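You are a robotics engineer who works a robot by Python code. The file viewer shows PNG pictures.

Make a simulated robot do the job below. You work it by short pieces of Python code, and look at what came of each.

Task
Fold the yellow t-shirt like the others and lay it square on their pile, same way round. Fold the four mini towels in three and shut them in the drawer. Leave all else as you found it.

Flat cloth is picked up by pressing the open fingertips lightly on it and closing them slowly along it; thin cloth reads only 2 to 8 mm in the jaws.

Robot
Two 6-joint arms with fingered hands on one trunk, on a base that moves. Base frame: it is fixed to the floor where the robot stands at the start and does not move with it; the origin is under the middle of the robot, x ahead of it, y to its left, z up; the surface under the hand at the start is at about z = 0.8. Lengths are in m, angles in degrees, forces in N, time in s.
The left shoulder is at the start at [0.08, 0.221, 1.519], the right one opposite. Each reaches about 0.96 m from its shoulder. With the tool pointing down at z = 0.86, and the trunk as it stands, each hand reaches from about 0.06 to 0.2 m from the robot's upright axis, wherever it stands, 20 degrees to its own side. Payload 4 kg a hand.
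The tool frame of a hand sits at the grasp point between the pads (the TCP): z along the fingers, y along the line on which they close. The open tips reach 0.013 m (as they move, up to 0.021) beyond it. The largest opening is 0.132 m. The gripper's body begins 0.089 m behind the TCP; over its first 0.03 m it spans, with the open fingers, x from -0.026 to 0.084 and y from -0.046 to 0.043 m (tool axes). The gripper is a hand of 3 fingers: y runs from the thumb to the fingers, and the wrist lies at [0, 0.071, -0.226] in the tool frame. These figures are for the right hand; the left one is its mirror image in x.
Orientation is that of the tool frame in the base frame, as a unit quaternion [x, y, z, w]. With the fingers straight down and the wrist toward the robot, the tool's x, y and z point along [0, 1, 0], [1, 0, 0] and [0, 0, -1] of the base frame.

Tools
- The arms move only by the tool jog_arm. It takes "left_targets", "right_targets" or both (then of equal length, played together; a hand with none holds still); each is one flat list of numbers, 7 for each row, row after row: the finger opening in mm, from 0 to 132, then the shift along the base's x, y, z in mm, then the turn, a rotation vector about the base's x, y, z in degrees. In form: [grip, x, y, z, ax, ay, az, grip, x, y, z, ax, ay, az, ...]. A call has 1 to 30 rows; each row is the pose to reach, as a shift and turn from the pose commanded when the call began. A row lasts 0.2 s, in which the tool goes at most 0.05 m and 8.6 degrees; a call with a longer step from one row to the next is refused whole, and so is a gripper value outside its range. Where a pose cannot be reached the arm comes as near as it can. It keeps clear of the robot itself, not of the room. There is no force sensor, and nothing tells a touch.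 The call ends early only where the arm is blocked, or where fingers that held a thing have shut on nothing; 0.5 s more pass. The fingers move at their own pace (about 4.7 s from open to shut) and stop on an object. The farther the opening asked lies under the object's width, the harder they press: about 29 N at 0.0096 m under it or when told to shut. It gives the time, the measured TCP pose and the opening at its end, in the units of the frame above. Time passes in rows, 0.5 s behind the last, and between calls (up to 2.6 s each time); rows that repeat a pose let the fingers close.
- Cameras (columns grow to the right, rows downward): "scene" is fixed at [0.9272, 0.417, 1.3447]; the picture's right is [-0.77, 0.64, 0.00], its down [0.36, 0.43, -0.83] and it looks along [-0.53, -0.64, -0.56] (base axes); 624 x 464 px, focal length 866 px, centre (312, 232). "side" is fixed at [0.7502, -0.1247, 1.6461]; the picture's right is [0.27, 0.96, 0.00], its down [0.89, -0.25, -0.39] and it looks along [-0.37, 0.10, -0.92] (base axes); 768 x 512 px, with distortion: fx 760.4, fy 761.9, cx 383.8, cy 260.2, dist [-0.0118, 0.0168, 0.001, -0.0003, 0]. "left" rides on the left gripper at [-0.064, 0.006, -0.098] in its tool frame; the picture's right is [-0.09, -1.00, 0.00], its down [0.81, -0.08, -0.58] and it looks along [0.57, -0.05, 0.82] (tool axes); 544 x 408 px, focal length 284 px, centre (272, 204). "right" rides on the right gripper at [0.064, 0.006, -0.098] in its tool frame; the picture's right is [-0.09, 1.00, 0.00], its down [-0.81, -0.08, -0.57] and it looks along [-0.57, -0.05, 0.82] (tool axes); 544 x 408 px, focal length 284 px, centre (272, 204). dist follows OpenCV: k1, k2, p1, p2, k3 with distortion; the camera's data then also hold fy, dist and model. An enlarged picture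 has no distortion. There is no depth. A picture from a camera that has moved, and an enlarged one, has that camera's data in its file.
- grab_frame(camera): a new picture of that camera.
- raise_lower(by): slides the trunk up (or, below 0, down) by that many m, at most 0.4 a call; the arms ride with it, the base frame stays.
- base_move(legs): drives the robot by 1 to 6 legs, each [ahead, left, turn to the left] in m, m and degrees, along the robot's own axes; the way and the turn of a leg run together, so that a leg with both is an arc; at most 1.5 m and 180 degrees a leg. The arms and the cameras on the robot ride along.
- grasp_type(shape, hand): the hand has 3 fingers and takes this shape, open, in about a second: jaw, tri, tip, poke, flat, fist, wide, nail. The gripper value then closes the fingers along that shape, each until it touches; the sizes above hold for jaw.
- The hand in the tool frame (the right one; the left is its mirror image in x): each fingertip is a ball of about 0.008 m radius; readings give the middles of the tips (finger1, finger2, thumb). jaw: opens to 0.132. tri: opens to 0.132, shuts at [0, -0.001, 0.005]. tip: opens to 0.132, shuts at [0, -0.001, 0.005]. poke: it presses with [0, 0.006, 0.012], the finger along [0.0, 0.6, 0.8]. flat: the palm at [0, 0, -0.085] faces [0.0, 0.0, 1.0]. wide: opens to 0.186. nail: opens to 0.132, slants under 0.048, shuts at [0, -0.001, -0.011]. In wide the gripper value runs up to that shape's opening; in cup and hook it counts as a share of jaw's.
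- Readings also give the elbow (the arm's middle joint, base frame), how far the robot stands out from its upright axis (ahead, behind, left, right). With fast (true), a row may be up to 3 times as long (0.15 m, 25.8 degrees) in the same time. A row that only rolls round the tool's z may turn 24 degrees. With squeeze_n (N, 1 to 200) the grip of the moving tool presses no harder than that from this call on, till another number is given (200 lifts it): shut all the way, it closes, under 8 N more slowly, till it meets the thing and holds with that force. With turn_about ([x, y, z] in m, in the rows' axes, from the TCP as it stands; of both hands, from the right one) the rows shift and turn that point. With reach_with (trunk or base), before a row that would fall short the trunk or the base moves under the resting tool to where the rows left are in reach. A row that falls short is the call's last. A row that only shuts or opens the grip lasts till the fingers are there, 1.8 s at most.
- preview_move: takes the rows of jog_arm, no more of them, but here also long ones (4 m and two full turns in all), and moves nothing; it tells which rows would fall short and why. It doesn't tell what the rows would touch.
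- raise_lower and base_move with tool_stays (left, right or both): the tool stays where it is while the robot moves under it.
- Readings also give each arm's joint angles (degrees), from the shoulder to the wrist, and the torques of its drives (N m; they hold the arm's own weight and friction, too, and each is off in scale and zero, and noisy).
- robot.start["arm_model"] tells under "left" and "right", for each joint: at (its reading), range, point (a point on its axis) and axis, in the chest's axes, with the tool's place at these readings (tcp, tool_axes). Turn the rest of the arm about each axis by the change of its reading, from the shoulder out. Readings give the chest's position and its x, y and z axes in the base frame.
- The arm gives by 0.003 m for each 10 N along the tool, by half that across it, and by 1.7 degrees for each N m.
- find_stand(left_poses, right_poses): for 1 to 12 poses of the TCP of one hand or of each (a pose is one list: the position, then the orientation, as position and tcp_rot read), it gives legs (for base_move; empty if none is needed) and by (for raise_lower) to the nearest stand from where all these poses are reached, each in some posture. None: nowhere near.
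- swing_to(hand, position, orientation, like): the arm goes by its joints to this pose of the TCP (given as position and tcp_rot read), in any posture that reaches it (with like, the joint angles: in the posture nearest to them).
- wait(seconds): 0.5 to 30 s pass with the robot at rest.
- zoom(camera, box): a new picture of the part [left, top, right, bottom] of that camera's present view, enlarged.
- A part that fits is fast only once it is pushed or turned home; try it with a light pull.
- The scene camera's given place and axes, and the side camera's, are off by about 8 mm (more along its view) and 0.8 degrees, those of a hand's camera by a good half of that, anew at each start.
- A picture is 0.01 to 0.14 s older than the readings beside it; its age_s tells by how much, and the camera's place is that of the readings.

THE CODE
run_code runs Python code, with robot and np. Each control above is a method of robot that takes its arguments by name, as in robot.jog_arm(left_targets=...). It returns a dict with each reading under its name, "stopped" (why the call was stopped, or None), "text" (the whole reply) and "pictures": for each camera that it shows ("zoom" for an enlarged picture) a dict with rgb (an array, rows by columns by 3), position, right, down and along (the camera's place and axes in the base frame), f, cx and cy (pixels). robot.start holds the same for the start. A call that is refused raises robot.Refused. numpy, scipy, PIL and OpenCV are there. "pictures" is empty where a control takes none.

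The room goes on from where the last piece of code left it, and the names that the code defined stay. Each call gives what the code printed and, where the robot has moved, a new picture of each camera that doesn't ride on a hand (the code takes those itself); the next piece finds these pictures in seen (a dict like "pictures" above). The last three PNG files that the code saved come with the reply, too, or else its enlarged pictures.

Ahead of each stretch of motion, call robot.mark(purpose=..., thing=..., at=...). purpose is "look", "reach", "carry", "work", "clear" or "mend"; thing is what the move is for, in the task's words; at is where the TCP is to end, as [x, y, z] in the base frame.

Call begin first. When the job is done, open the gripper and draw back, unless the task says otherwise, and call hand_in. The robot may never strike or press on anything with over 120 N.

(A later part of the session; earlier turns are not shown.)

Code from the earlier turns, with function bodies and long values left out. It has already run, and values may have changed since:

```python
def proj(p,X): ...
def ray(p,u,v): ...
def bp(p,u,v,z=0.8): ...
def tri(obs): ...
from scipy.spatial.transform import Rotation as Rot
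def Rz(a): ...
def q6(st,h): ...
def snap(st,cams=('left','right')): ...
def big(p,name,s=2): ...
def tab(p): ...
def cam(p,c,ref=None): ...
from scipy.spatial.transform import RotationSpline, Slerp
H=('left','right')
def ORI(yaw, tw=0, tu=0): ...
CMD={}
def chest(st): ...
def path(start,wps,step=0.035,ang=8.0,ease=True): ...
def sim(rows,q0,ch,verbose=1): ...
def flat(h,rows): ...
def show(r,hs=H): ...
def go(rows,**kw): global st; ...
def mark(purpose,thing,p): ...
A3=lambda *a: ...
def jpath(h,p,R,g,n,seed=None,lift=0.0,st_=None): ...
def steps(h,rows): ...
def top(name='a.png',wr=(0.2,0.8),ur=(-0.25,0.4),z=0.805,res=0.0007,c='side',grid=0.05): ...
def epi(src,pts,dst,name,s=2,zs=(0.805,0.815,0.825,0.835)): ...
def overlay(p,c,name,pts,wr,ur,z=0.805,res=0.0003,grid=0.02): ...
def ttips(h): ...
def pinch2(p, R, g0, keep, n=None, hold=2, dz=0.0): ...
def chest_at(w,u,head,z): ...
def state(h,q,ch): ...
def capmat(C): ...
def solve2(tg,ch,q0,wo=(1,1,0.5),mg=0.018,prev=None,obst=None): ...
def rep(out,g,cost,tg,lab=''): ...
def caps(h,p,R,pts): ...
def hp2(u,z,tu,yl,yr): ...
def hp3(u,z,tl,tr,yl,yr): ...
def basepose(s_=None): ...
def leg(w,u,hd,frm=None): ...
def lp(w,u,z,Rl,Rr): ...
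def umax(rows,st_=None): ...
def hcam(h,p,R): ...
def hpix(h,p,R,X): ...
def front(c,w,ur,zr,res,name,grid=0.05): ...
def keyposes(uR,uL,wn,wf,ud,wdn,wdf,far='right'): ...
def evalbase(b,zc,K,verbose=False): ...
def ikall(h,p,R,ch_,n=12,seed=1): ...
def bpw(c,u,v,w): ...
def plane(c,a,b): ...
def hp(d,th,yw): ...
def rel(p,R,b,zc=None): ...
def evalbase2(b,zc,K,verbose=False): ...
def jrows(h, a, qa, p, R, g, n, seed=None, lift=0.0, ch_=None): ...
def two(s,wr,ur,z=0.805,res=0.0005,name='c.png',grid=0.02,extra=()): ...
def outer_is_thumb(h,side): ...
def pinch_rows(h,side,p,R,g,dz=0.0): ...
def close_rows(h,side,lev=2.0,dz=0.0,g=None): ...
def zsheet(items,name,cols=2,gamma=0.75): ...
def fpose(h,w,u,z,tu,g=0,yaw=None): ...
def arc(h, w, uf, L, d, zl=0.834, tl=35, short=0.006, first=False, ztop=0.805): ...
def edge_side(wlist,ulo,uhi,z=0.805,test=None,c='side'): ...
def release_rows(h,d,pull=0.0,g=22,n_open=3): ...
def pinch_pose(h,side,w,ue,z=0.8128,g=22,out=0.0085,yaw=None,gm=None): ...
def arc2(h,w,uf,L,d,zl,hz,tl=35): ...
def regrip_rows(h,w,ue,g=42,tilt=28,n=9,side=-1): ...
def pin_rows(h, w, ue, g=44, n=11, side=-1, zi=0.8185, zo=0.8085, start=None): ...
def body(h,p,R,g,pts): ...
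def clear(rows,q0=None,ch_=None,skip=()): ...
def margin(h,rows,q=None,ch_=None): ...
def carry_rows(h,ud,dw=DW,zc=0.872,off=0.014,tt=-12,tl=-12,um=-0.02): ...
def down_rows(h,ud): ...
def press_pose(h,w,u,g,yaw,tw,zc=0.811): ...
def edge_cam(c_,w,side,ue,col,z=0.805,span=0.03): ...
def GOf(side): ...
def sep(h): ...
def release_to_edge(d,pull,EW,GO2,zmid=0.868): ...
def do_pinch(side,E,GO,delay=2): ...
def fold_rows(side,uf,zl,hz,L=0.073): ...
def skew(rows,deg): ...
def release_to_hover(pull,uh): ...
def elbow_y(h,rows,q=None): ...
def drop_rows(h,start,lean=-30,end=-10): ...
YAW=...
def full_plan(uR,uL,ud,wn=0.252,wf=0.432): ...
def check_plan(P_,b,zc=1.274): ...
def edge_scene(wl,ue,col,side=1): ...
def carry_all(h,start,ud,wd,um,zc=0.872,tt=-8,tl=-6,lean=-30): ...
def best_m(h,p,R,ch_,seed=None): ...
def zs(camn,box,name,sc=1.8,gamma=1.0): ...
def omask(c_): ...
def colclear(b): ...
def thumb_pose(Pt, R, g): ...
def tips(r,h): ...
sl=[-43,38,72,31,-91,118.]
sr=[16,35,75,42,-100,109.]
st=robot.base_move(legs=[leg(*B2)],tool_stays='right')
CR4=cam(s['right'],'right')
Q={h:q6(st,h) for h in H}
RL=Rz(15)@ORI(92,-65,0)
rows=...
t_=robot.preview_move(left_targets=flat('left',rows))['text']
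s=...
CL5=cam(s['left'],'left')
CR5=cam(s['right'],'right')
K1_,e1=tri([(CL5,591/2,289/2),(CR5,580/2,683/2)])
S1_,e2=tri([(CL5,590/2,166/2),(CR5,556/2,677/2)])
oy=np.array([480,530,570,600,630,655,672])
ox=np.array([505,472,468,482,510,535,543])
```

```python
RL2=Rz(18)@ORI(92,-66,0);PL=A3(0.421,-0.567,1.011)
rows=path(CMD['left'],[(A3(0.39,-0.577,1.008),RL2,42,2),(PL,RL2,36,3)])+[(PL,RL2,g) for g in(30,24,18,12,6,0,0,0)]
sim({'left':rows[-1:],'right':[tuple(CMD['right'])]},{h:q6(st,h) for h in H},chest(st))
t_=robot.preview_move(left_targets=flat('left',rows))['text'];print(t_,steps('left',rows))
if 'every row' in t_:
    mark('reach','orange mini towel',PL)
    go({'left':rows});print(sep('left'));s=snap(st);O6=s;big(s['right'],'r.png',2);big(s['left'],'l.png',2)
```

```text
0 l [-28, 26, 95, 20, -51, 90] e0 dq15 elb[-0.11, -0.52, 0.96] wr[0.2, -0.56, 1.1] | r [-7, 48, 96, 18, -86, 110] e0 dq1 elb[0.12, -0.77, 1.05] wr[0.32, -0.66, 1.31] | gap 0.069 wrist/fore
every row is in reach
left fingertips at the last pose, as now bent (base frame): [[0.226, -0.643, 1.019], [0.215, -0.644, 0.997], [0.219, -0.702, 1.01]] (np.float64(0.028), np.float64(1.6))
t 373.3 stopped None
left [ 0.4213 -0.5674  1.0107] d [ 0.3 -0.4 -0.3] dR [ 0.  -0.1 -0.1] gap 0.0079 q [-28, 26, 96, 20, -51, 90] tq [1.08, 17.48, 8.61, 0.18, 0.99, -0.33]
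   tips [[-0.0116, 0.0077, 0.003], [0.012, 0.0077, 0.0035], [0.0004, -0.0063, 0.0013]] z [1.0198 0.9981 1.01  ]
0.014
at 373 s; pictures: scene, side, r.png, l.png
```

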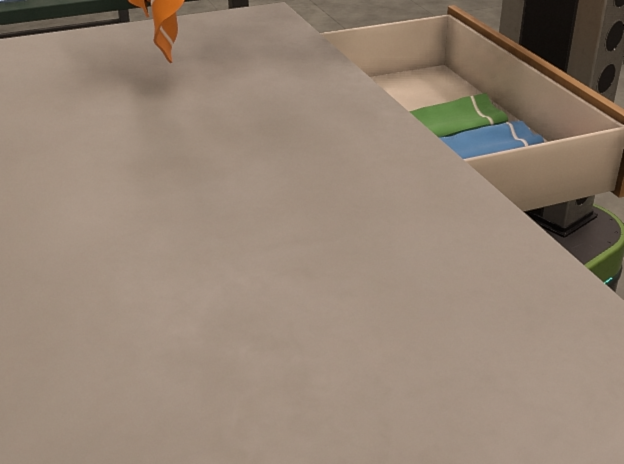

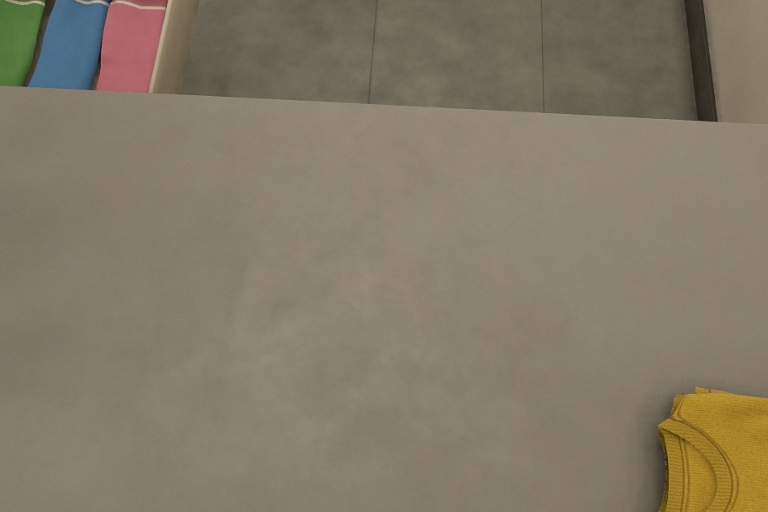

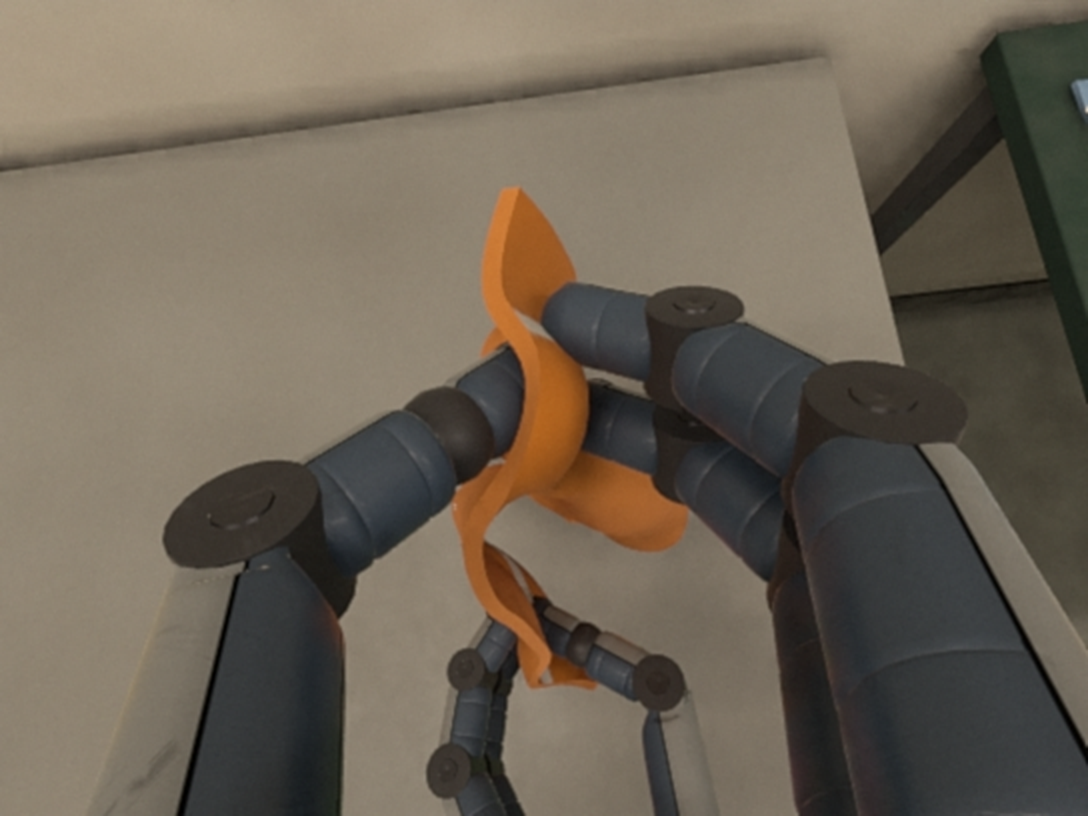

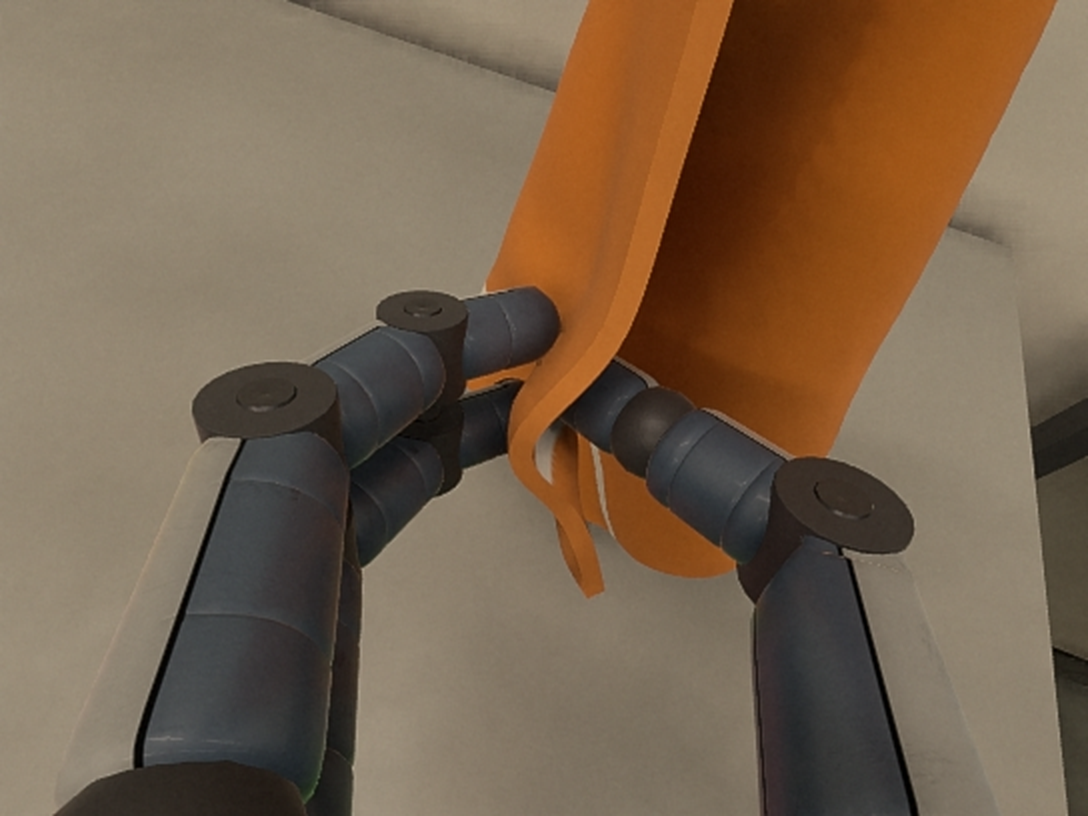

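```python
Q={h:q6(st,h) for h in H}
for wl,u in[(0.27,-0.50),(0.29,-0.50),(0.27,-0.55)]:
  for tu in (-8,0,12,24):
    print(wl,u,tu,[(tw,int(best_m('left',A3(wl,u,1.07),ORI(92,tw,tu),chest(st),sl)[0])) for tw in(-15,-22,-28,-35,-42)],[(tw,int(best_m('right',A3(wl+0.173,u,1.07),ORI(-92,tw,tu),chest(st),sr)[0])) for tw in(-8,-15,-22)])
```

```text
0.27 -0.5 -8 [(-15, -49), (-22, -30), (-28, -11), (-35, 3), (-42, 8)] [(-8, 25), (-15, 27), (-22, 29)]
0.27 -0.5 0 [(-15, -32), (-22, -13), (-28, 1), (-35, 5), (-42, 11)] [(-8, 22), (-15, 24), (-22, 26)]
0.27 -0.5 12 [(-15, -3), (-22, 3), (-28, 6), (-35, 10), (-42, 15)] [(-8, 20), (-15, 21), (-22, 22)]
0.27 -0.5 24 [(-15, 5), (-22, 8), (-28, 11), (-35, 15), (-42, 19)] [(-8, 23), (-15, 21), (-22, 21)]
0.29 -0.5 -8 [(-15, -38), (-22, -19), (-28, -1), (-35, 5), (-42, 10)] [(-8, 27), (-15, 29), (-22, 31)]
0.29 -0.5 0 [(-15, -22), (-22, -4), (-28, 2), (-35, 7), (-42, 12)] [(-8, 25), (-15, 26), (-22, 28)]
0.29 -0.5 12 [(-15, 1), (-22, 4), (-28, 7), (-35, 12), (-42, 16)] [(-8, 25), (-15, 24), (-22, 25)]
0.29 -0.5 24 [(-15, 6), (-22, 9), (-28, 12), (-35, 16), (-42, 20)] [(-8, 10), (-15, 26), (-22, 25)]
0.27 -0.55 -8 [(-15, -38), (-22, -20), (-28, -1), (-35, 5), (-42, 10)] [(-8, 20), (-15, 22), (-22, 24)]
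0.27 -0.55 0 [(-15, -20), (-22, -2), (-28, 3), (-35, 8), (-42, 13)] [(-8, 17), (-15, 18), (-22, 21)]
0.27 -0.55 12 [(-15, 2), (-22, 5), (-28, 8), (-35, 13), (-42, 18)] [(-8, 14), (-15, 15), (-22, 17)]
0.27 -0.55 24 [(-15, 8), (-22, 11), (-28, 14), (-35, 18), (-42, 22)] [(-8, 13), (-15, 13), (-22, 15)]
at 373 s; pictures: none, as the robot has not moved
```

```python
def spread(n=12,pr=A3(0.440,-0.50,1.078),L1=0.173,Rl=ORI(92,-28,12),Rr=ORI(-92,-13,8)):
    r0,Rr0,_=CMD['right'];l0,Rl0,_=CMD['left'];d0=l0-r0;L0=np.linalg.norm(d0);d0/=L0;d1=A3(-1,0,0)
    rv=np.cross(d0,d1);rv*=np.arccos(d0@d1)/np.linalg.norm(rv);out={h:[] for h in H}
    for i in range(1,n+1):
        t=i/n;s_=0.4*t+0.6*t*t*(3-2*t);sz=s_**1.5
        r=r0+(pr-r0)*[s_,s_,sz];d=Rot.from_rotvec(rv*s_).apply(d0)*(L0+(L1-L0)*s_**2)
        out['right'].append((r,Slerp([0,1],Rot.from_matrix([Rr0,Rr]))(s_).as_matrix(),0))
        out['left'].append((r+d,Slerp([0,1],Rot.from_matrix([Rl0,Rl]))(s_).as_matrix(),0))
    return out
SP=spread()
sim(SP,Q,chest(st),1);print([steps(h,SP[h]) for h in H],[margin(h,SP[h]) for h in H]);print([r[0].round(3).tolist() for r in SP['left']])
t_=robot.preview_move(**{h+'_targets':flat(h,SP[h]) for h in H})['text'];print(t_)
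```

```text
0 l [-27, 26, 97, 22, -54, 90] e0 dq3 elb[-0.11, -0.52, 0.95] wr[0.19, -0.56, 1.11] | r [-8, 49, 95, 17, -87, 111] e0 dq2 elb[0.12, -0.76, 1.06] wr[0.32, -0.66, 1.31] | gap 0.072 cam/box
 1 l [-26, 25, 101, 24, -60, 90] e0 dq5 elb[-0.11, -0.51, 0.95] wr[0.19, -0.54, 1.12] | r [-8, 51, 93, 17, -89, 112] e0 dq2 elb[0.12, -0.76, 1.07] wr[0.33, -0.65, 1.32] | gap 0.071 cam/box
 2 l [-24, 25, 104, 27, -66, 91] e0 dq6 elb[-0.11, -0.51, 0.95] wr[0.17, -0.53, 1.14] | r [-9, 52, 91, 17, -90, 114] e0 dq2 elb[0.12, -0.75, 1.07] wr[0.33, -0.64, 1.32] | gap 0.070 cam/box
 3 l [-22, 25, 108, 31, -73, 93] e0 dq7 elb[-0.11, -0.5, 0.95] wr[0.16, -0.51, 1.15] | r [-10, 53, 89, 16, -92, 116] e0 dq3 elb[0.13, -0.75, 1.08] wr[0.33, -0.63, 1.33] | gap 0.069 cam/box
 4 l [-20, 25, 110, 35, -80, 95] e0 dq7 elb[-0.11, -0.49, 0.95] wr[0.16, -0.49, 1.17] | r [-11, 55, 85, 16, -93, 118] e0 dq3 elb[0.13, -0.74, 1.09] wr[0.34, -0.61, 1.33] | gap 0.068 cam/box
 5 l [-17, 27, 112, 40, -87, 97] e0 dq7 elb[-0.1, -0.48, 0.96] wr[0.15, -0.47, 1.19] | r [-12, 56, 82, 17, -94, 120] e0 dq3 elb[0.13, -0.73, 1.1] wr[0.35, -0.6, 1.33] | gap 0.068 cam/box
 6 l [-15, 28, 113, 44, -93, 100] e0 dq6 elb[-0.1, -0.47, 0.96] wr[0.15, -0.45, 1.21] | r [-12, 58, 78, 17, -95, 122] e0 dq4 elb[0.13, -0.73, 1.11] wr[0.35, -0.59, 1.33] | gap 0.068 cam/box
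 7 l [-12, 30, 113, 49, -98, 103] e0 dq5 elb[-0.09, -0.46, 0.97] wr[0.15, -0.43, 1.22] | r [-13, 59, 74, 17, -96, 124] e0 dq4 elb[0.13, -0.72, 1.12] wr[0.36, -0.57, 1.32] | gap 0.068 cam/box
 8 l [-10, 32, 112, 54, -103, 106] e0 dq4 elb[-0.08, -0.45, 0.98] wr[0.15, -0.42, 1.23] | r [-13, 61, 70, 18, -96, 125] e0 dq4 elb[0.13, -0.72, 1.12] wr[0.37, -0.56, 1.32] | gap 0.068 cam/box
 9 l [-9, 34, 111, 58, -106, 108] e0 dq4 elb[-0.07, -0.45, 0.99] wr[0.15, -0.4, 1.24] | r [-14, 62, 67, 18, -96, 127] e0 dq4 elb[0.13, -0.71, 1.13] wr[0.38, -0.55, 1.31] | gap 0.067 cam/box
10 l [-8, 36, 110, 61, -108, 110] e0 dq3 elb[-0.06, -0.44, 0.99] wr[0.16, -0.39, 1.25] | r [-14, 63, 64, 19, -95, 128] e0 dq3 elb[0.14, -0.71, 1.14] wr[0.38, -0.54, 1.31] | gap 0.066 cam/box
11 l [-7, 37, 109, 63, -110, 111] e0 dq2 elb[-0.06, -0.44, 1.0] wr[0.16, -0.39, 1.26] | r [-14, 63, 61, 19, -95, 128] e0 dq2 elb[0.14, -0.71, 1.14] wr[0.39, -0.54, 1.3] | gap 0.066 cam/box
[(np.float64(0.021), np.float64(5.0)), (np.float64(0.015), np.float64(3.8))] [np.float64(5.3), np.float64(19.3)]
[[0.411, -0.563, 1.014], [0.397, -0.558, 1.018], [0.379, -0.552, 1.022], [0.361, -0.545, 1.028], [0.342, -0.538, 1.034], [0.323, -0.531, 1.042], [0.307, -0.524, 1.049], [0.294, -0.517, 1.057], [0.283, -0.512, 1.064], [0.275, -0.507, 1.07], [0.27, -0.503, 1.075], [0.267, -0.5, 1.078]]
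every row is in reach
left fingertips at the last pose, as now bent (base frame): [[0.106, -0.555, 1.079], [0.085, -0.551, 1.068], [0.09, -0.565, 1.078]]
right fingertips at the last pose, as now bent (base frame): [[0.264, -0.626, 1.079], [0.241, -0.621, 1.073], [0.257, -0.611, 1.077]]
at 373 s; pictures: scene, side
```

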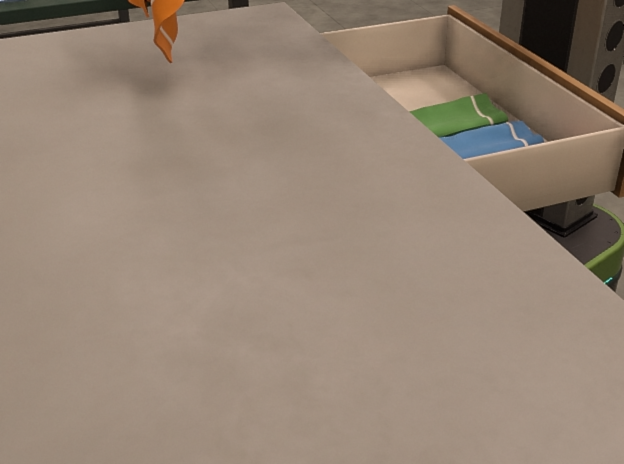

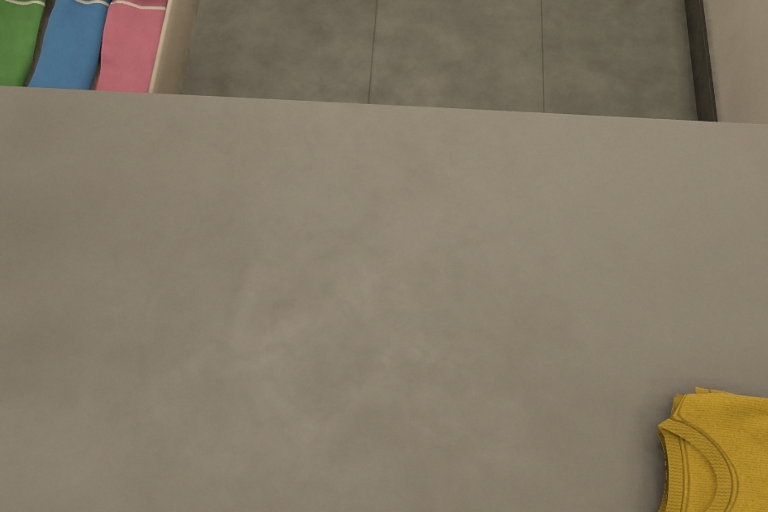

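```python
mark('work','orange mini towel',SP['right'][-1][0])
go(SP);print([sep(h) for h in H]);s=snap(st);O7=s;big(s['right'],'r.png',2);big(s['left'],'l.png',2)
Z6=zs('scene',[120,0,400,160],'z3.png',1.6,0.9)
```

```text
t 377.2 stopped None
left [ 0.2669 -0.5002  1.0775] d [-0.1 -0.2 -0.5] dR [-0.1 -0.3  0.1] gap 0.0079 q [-7, 36, 110, 63, -110, 112] tq [0.5, 18.18, 5.9, 0.5, 0.82, -0.19]
   tips [[-0.0125, 0.0063, 0.0027], [0.012, 0.0077, 0.0035], [0.0004, -0.0063, 0.0013]] z [1.0796 1.0673 1.0776]
right [ 0.4406 -0.5012  1.0771] d [ 0.6 -1.2 -0.9] dR [-0.1 -0.   0.2] gap 0.009 q [-14, 62, 64, 19, -96, 128] tq [0.69, 20.4, 3.83, 0.24, 0.41, -0.12]
   tips [[0.0117, 0.0059, 0.0022], [-0.012, 0.0096, 0.004], [0.0, -0.0047, 0.0]] z [1.0784 1.0718 1.0765]
[np.float64(0.0133), np.float64(0.0124)]
at 378 s; pictures: scene, side, r.png, l.png, z3.png
```

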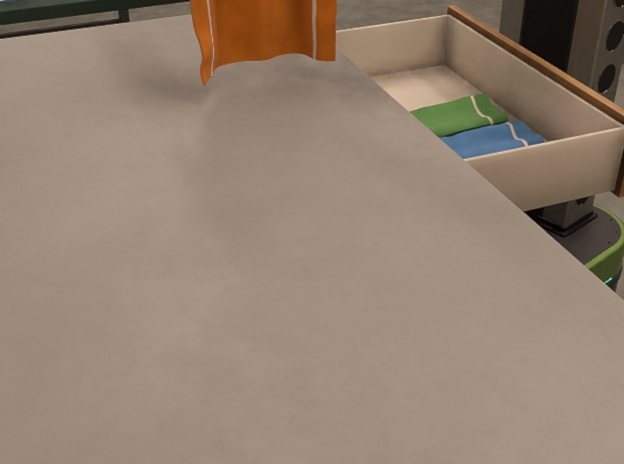

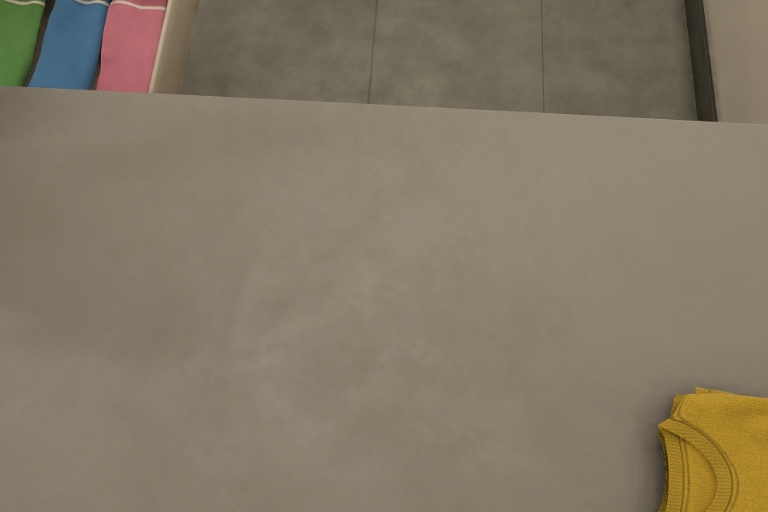

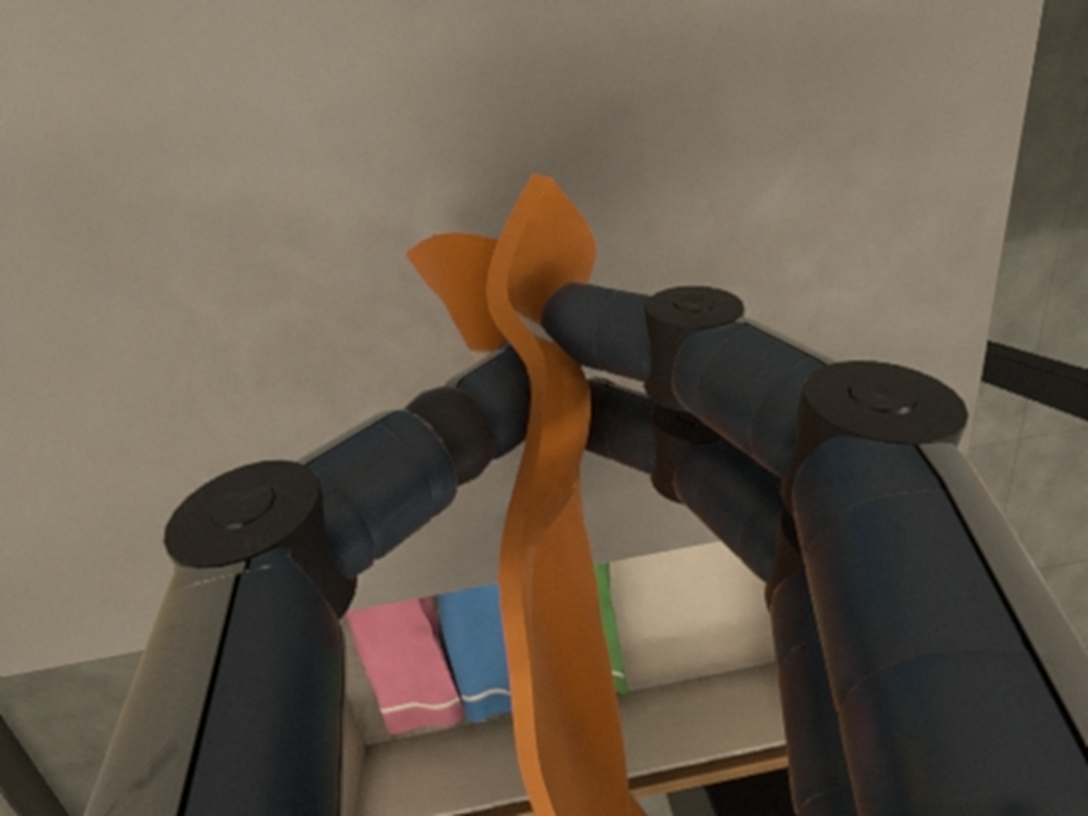

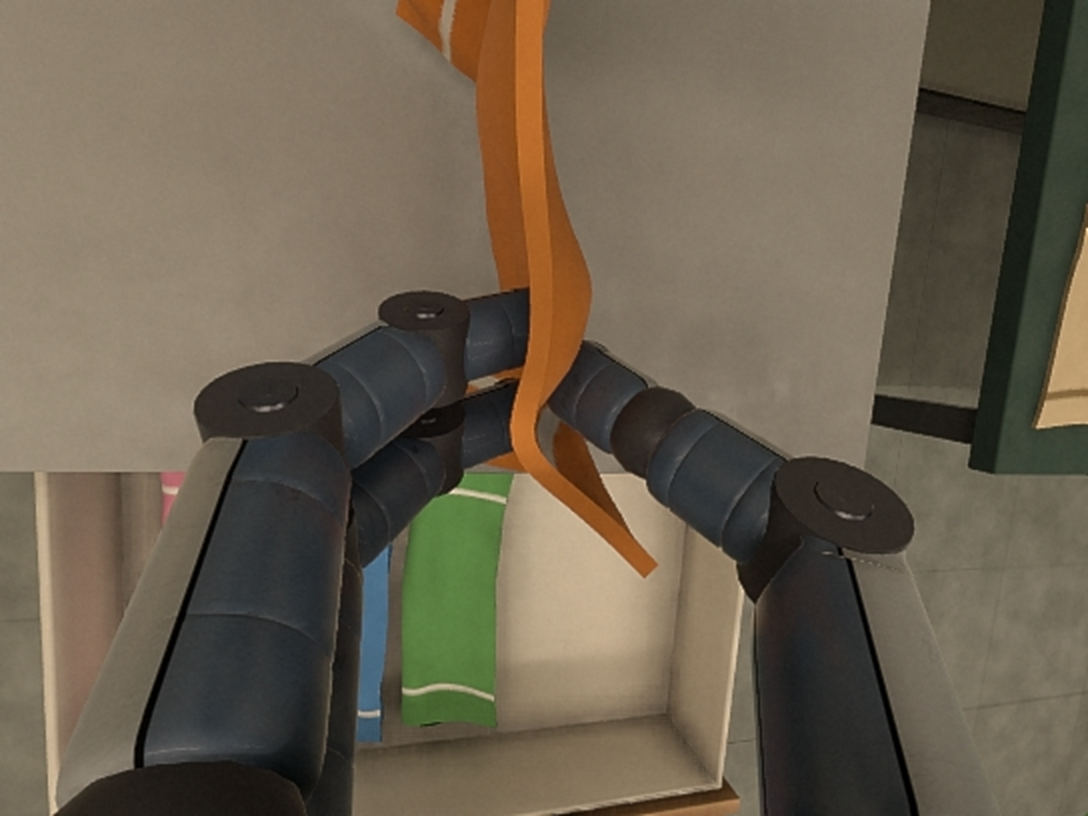

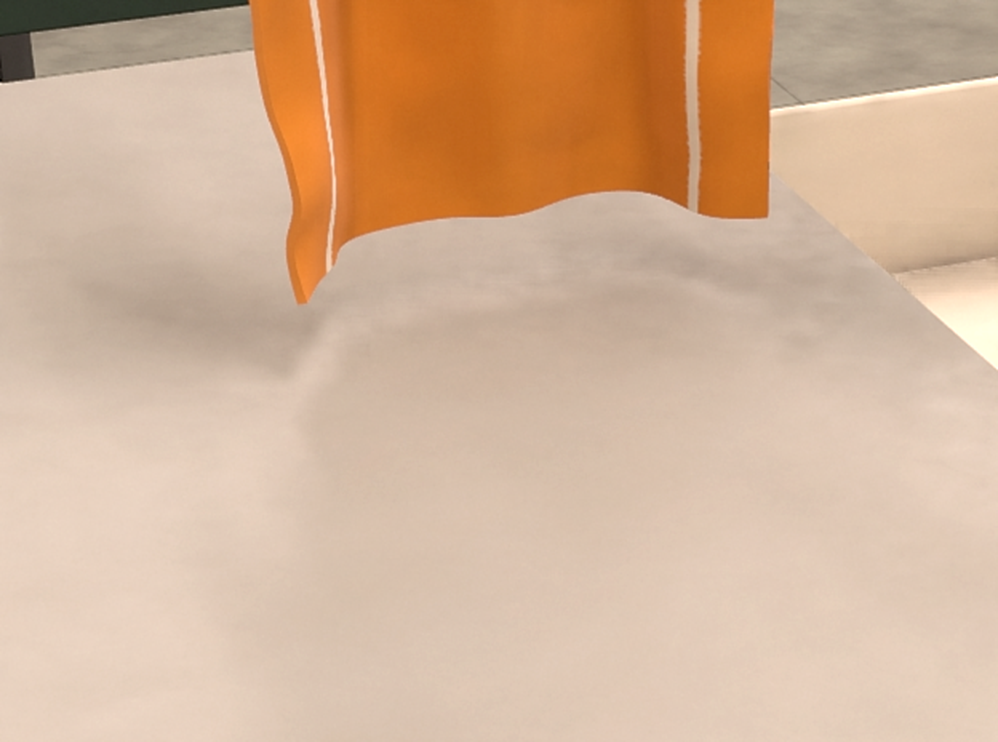

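```python
WO={'left':0.262,'right':0.436}
def lay(h):
    w=WO[h];y=YAW[h];tws={'left':(-26,-22,-10,-2),'right':(-12,-10,-4,0)}[h]
    K=[(-0.522,1.055,10,2),(-0.578,1.024,8,3),(-0.662,0.945,6,5),(-0.745,0.864,8,6)]
    return path(CMD[h],[(A3(w+(0.004 if i==0 else 0.002 if i==1 else 0),u,z),ORI(y,tw,tu),0,n) for i,((u,z,tu,n),tw) in enumerate(zip(K,tws))])
LY={h:lay(h) for h in H};Q={h:q6(st,h) for h in H}
sim(LY,Q,chest(st),3);print([steps(h,LY[h]) for h in H],[margin(h,LY[h]) for h in H]);clear(LY)
t_=robot.preview_move(**{h+'_targets':flat(h,LY[h]) for h in H})['text'];print(t_)
Z6=zs('scene',[120,0,400,160],'z3.png',1.2,0.9)
```

```text
0 l [-9, 36, 109, 61, -110, 111] e0 dq2 elb[-0.06, -0.44, 0.99] wr[0.17, -0.4, 1.25] | r [-14, 62, 62, 19, -96, 128] e0 dq1 elb[0.14, -0.71, 1.13] wr[0.39, -0.54, 1.29] | gap 0.064 cam/box
 3 l [-16, 34, 108, 54, -108, 113] e0 dq3 elb[-0.07, -0.47, 0.98] wr[0.18, -0.46, 1.23] | r [-10, 56, 70, 22, -99, 126] e0 dq3 elb[0.13, -0.74, 1.1] wr[0.39, -0.59, 1.26] | gap 0.052 palm/fore
 6 l [-23, 33, 103, 48, -106, 115] e0 dq2 elb[-0.07, -0.5, 0.98] wr[0.2, -0.52, 1.2] | r [-4, 50, 75, 27, -101, 124] e0 dq2 elb[0.13, -0.78, 1.06] wr[0.4, -0.65, 1.22] | gap 0.040 palm/fore
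 9 l [-28, 33, 94, 45, -102, 117] e0 dq3 elb[-0.07, -0.53, 0.98] wr[0.22, -0.57, 1.16] | r [1, 45, 75, 31, -101, 121] e0 dq2 elb[0.12, -0.81, 1.04] wr[0.42, -0.71, 1.18] | gap 0.032 palm/fore
12 l [-32, 33, 86, 44, -97, 117] e0 dq3 elb[-0.07, -0.54, 0.98] wr[0.24, -0.61, 1.12] | r [5, 42, 74, 31, -101, 117] e0 dq1 elb[0.11, -0.83, 1.02] wr[0.43, -0.75, 1.14] | gap 0.027 palm/fore
15 l [-35, 35, 77, 45, -91, 116] e0 dq3 elb[-0.07, -0.56, 0.99] wr[0.25, -0.64, 1.08] | r [8, 40, 71, 32, -101, 112] e0 dq1 elb[0.11, -0.85, 1.01] wr[0.43, -0.78, 1.1] | gap 0.027 palm/fore
[(np.float64(0.024), np.float64(2.4)), (np.float64(0.024), np.float64(1.3))] [np.float64(5.4), np.float64(13.7)]
left {}
right {}
every row is in reach
left fingertips at the last pose, as now bent (base frame): [[0.021, -0.787, 0.86], [-0.002, -0.779, 0.859], [0.006, -0.795, 0.864]]
right fingertips at the last pose, as now bent (base frame): [[0.181, -0.857, 0.862], [0.158, -0.852, 0.862], [0.174, -0.842, 0.863]]
at 379 s; pictures: scene, side, z3.png
```

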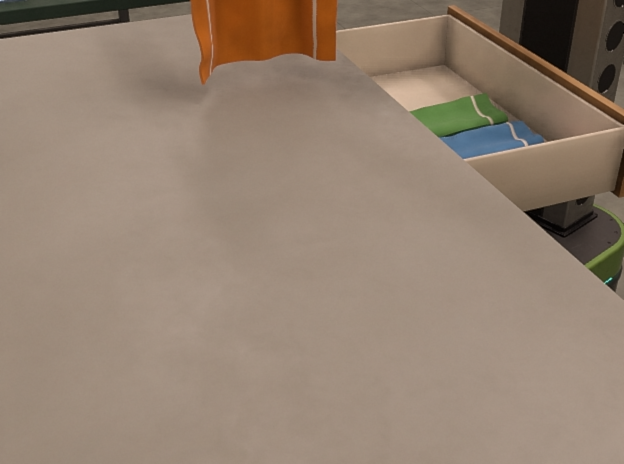

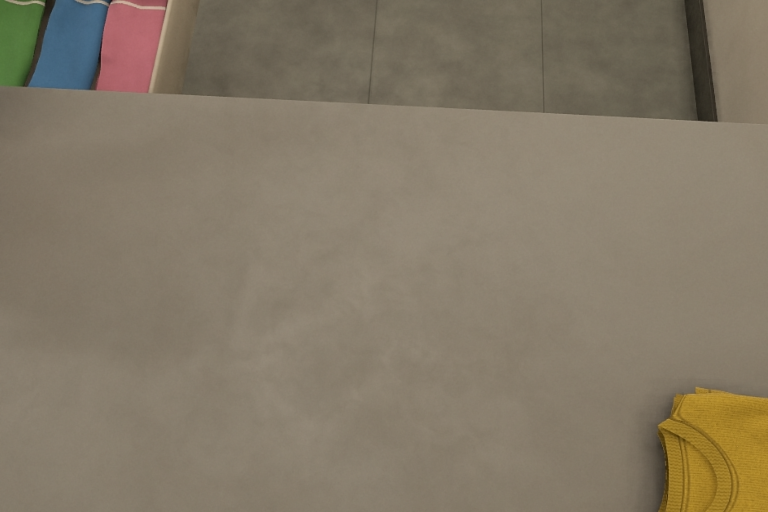

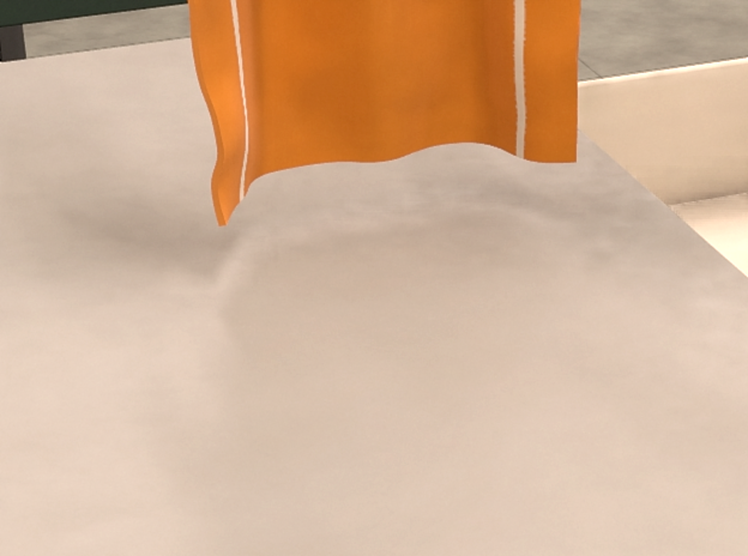

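```python
def lay(h):
    w=WO[h];y=YAW[h];tws={'left':(-26,-22,-10,-2),'right':(-12,-10,-4,0)}[h]
    K=[(0.020,-0.520,1.056,10,2),(0.004,-0.578,1.024,8,3),(0,-0.662,0.945,6,5),(0,-0.745,0.864,8,6)]
    return path(CMD[h],[(A3(w+dw,u,z),ORI(y,tw,tu),0,n) for (dw,u,z,tu,n),tw in zip(K,tws)])
LY={h:lay(h) for h in H}
t_=robot.preview_move(**{h+'_targets':flat(h,LY[h]) for h in H})['text'];print(t_[:30])
if 'every row' in t_:
    mark('work','orange mini towel',LY['right'][-1][0])
    go(LY);print([sep(h) for h in H]);s=snap(st);O8=s
    two(s,(0.17,0.53),(-0.83,-0.48),z=0.805,res=0.0006)
    Z6=zs('scene',[120,0,400,160],'z3.png',1.8,0.9)
```

```text
every row is in reach
left fin
t 383.3 stopped None
left [ 0.2617 -0.7457  0.864 ] d [-0.3 -0.7  0. ] dR [ 0.2 -0.  -0. ] gap 0.0079 q [-35, 34, 78, 44, -91, 117] tq [0.88, 19.8, 7.64, 0.6, 0.45, -0.09]
   tips [[-0.0125, 0.0063, 0.0027], [0.012, 0.0077, 0.0035], [0.0004, -0.0063, 0.0013]] z [0.8608 0.8591 0.8636]
right [ 0.4362 -0.7463  0.8639] d [ 0.2 -1.3 -0.1] dR [ 0.  -0.  -0.1] gap 0.0086 q [8, 39, 73, 32, -101, 113] tq [0.77, 17.48, 3.79, 0.37, 0.32, -0.08]
   tips [[0.0115, 0.0071, 0.0015], [-0.012, 0.0096, 0.004], [0.0, -0.0047, 0.0]] z [0.8635 0.8612 0.8632]
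[np.float64(0.0133), np.float64(0.013)]
at 383 s; pictures: scene, side, c.png, z3.png
```

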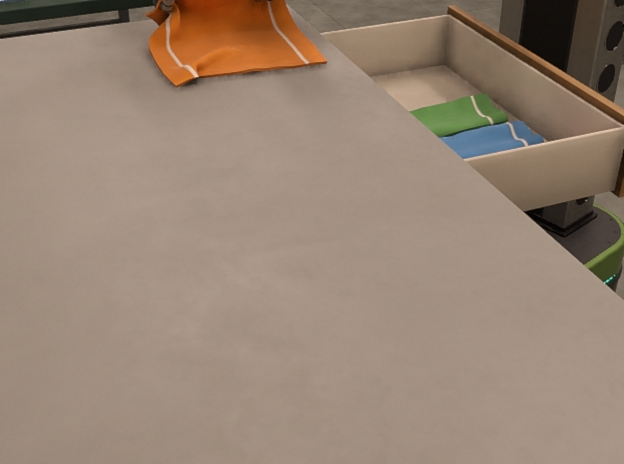

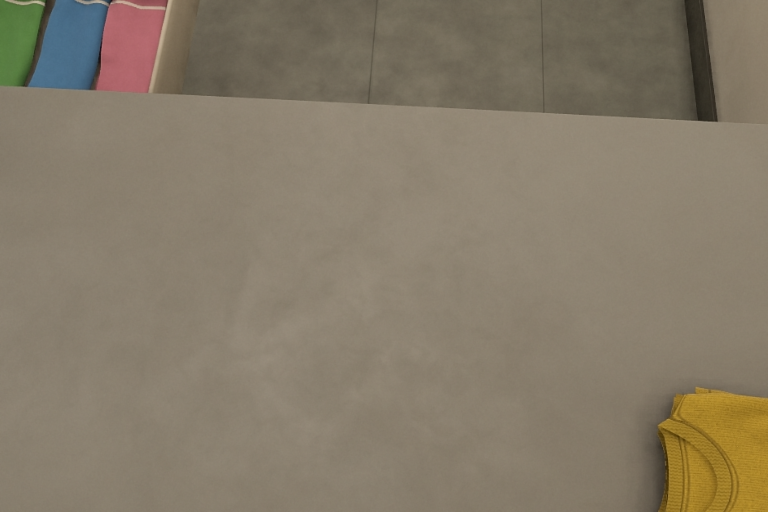

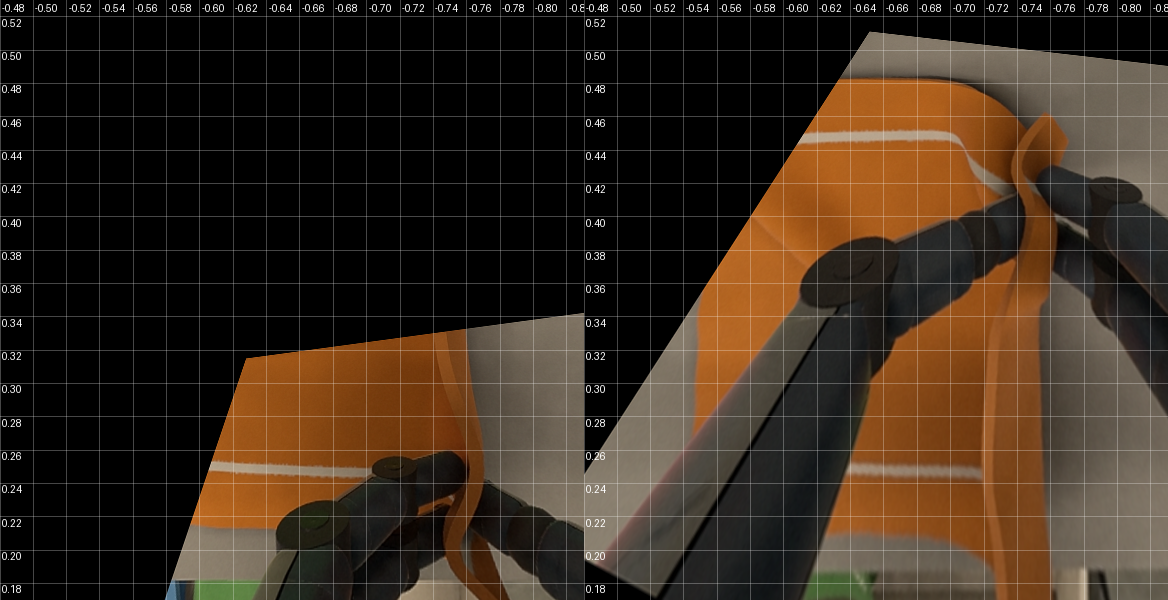

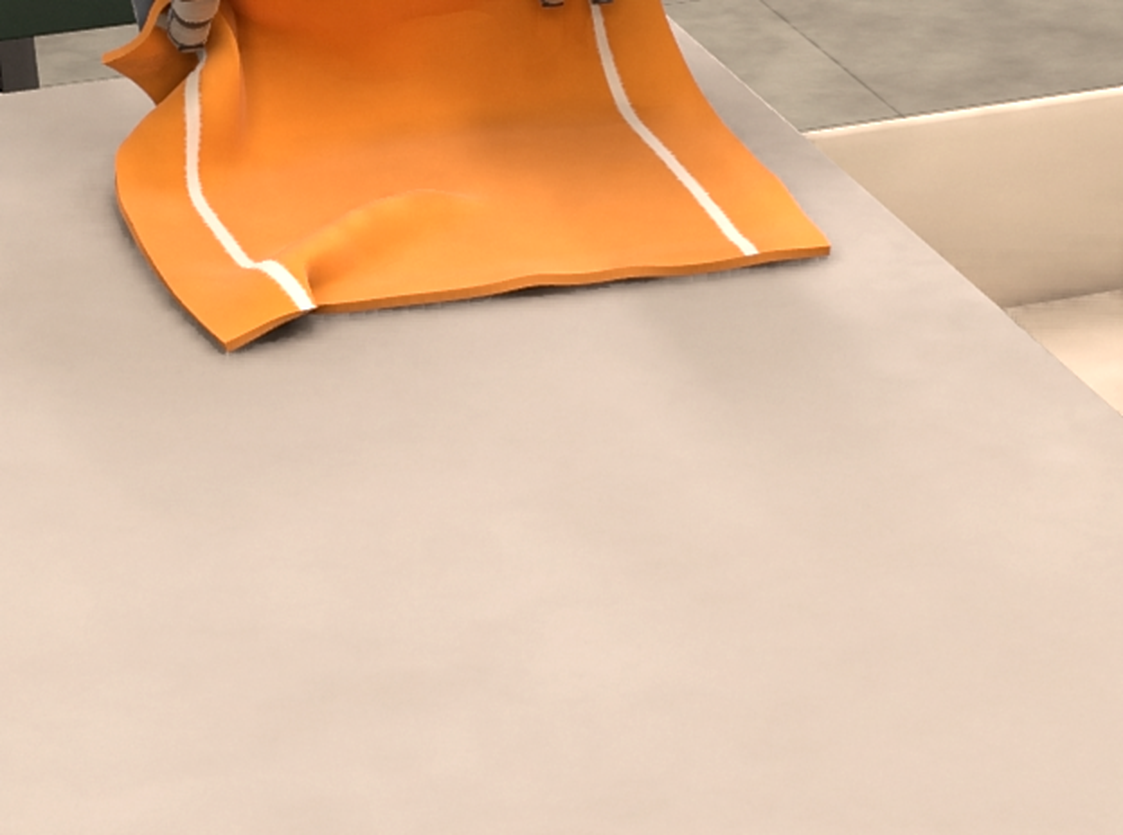

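```python
Z6=zs('scene',[160,35,250,100],'z3.png',1.8,0.9)
print(edge_scene([0.22,0.24,0.262,0.30,0.35,0.40,0.42,0.436,0.46,0.475],-0.545,'orange'))
big(s['right'],'r.png',2);big(s['left'],'l.png',2)
```

```text
[-0.5513, -0.5465, -0.5459, -0.5516, -0.5594, -0.5588, -0.5609, -0.5675, -0.5522, -0.5417]
at 383 s; pictures: z3.png, r.png, l.png
```

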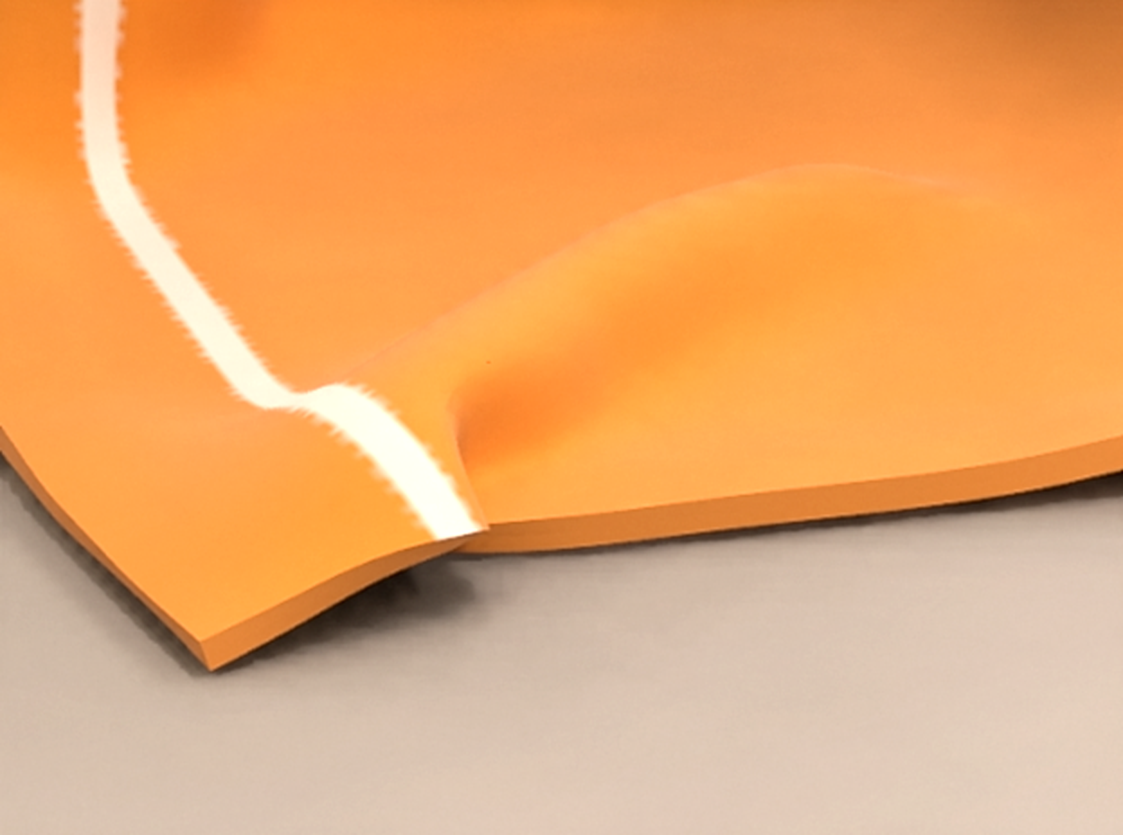

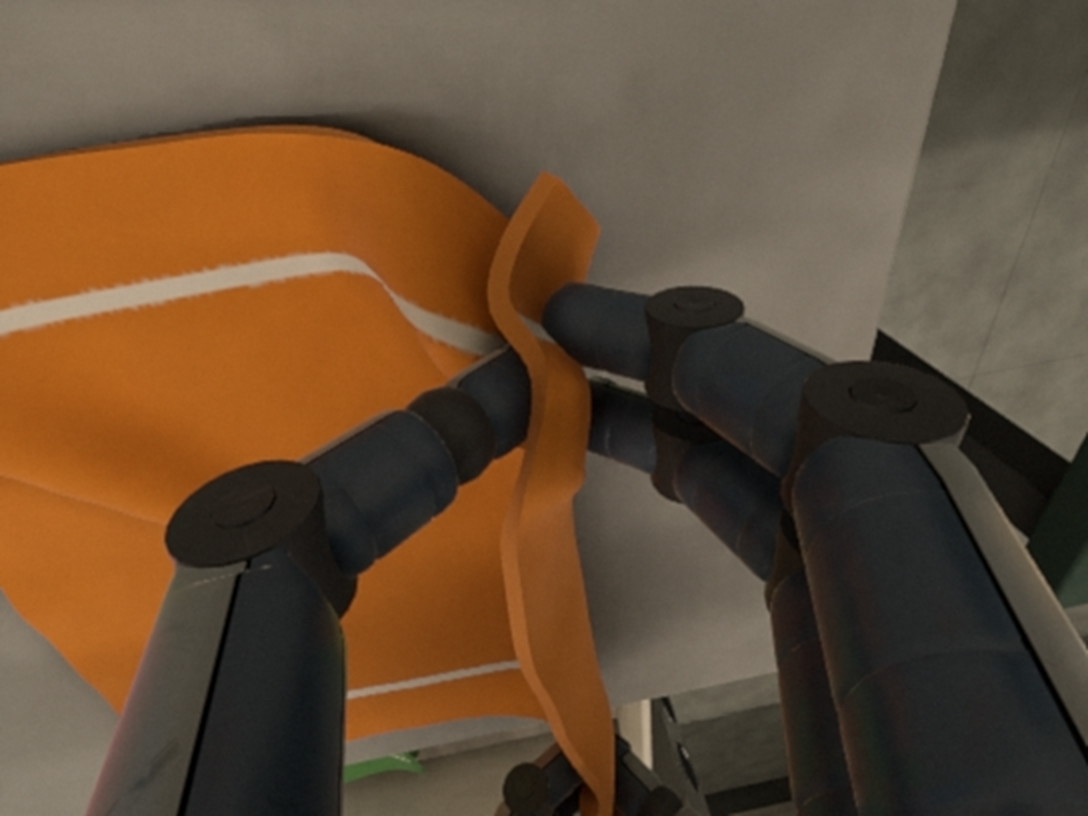

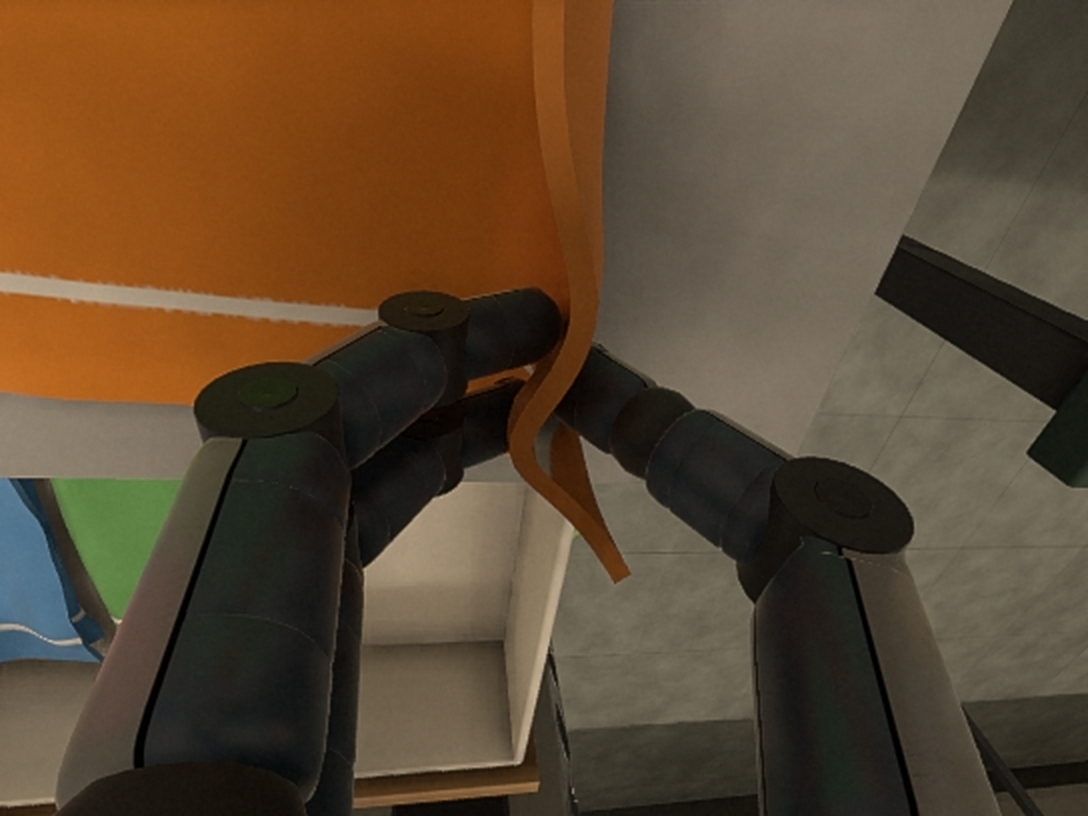

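```python
rows={}
for h in H:
    w=WO[h]+(0.001 if h=='right' else 0);uf={'left':-0.729,'right':-0.730}[h]
    rows[h]=path(CMD[h],[fpose(h,w,uf-0.003,0.8655,19)+(2,),fpose(h,w,uf+0.027,0.852,30)+(3,),fpose(h,w,uf+0.047,0.835,35)+(3,)])
sim(rows,{h:q6(st,h) for h in H},chest(st),4);print([steps(h,rows[h]) for h in H])
t_=robot.preview_move(**{h+'_targets':flat(h,rows[h]) for h in H})['text'];print(t_[:30])
if 'every row' in t_:
    mark('work','orange mini towel',rows['right'][-1][0])
    go(rows);print([sep(h) for h in H]);s=snap(st)
    two(s,(0.17,0.53),(-0.78,-0.52),z=0.812)
    big(s['right'],'r.png',1.5)
    Z6=zs('scene',[130,0,350,120],'z3.png',1.8,0.9)
    print(edge_scene([0.22,0.24,0.262,0.30,0.35,0.40,0.42,0.436,0.46,0.475],-0.545,'orange'))
```

```text
0 l [-33, 33, 77, 51, -90, 114] e0 dq6 elb[-0.07, -0.54, 0.98] wr[0.25, -0.62, 1.07] | r [5, 41, 69, 26, -101, 113] e0 dq6 elb[0.11, -0.84, 1.02] wr[0.43, -0.76, 1.1] | gap 0.028 palm/fore
 4 l [-23, 30, 74, 69, -89, 104] e0 dq4 elb[-0.09, -0.51, 0.97] wr[0.25, -0.53, 1.01] | r [-4, 47, 55, 9, -97, 117] e0 dq5 elb[0.12, -0.79, 1.05] wr[0.43, -0.65, 1.08] | gap 0.045 cam/box
 7 l [-20, 29, 70, 75, -90, 98] e0 dq2 elb[-0.09, -0.49, 0.96] wr[0.25, -0.49, 0.98] | r [-7, 51, 44, 4, -91, 118] e0 dq4 elb[0.13, -0.77, 1.07] wr[0.43, -0.61, 1.06] | gap 0.045 cam/box
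[(np.float64(0.012), np.float64(5.5)), (np.float64(0.012), np.float64(5.5))]
every row is in reach
left fin
t 385.4 stopped None
left [ 0.2617 -0.6818  0.8349] d [-0.3  0.2 -0.1] dR [ 0.  -0.1  0.2] gap 0.0079 q [-20, 28, 72, 75, -90, 99] tq [0.59, 18.1, 7.76, 0.93, 0.22, -0.21]
   tips [[-0.0125, 0.0063, 0.0027], [0.012, 0.0077, 0.0035], [0.0004, -0.0063, 0.0013]] z [0.8293 0.8274 0.8374]
right [ 0.4371 -0.6844  0.8343] d [ 0.1 -1.4 -0.7] dR [-0.  -0.2  0.1] gap 0.0083 q [-7, 50, 47, 4, -93, 118] tq [0.17, 19.53, 3.96, -0.09, -0.04, 0.0]
   tips [[0.0115, 0.0071, 0.0015], [-0.0121, 0.0085, 0.0039], [0.0, -0.0047, 0.0]] z [0.8374 0.8357 0.8316]
[np.float64(0.0133), np.float64(0.0125)]
[-0.5513, -0.5477, -0.5471, -0.5525, -0.5597, -0.5591, -0.5609, None, -0.5522, -0.5414]
at 385 s; pictures: scene, side, c.png, r.png, z3.png
```

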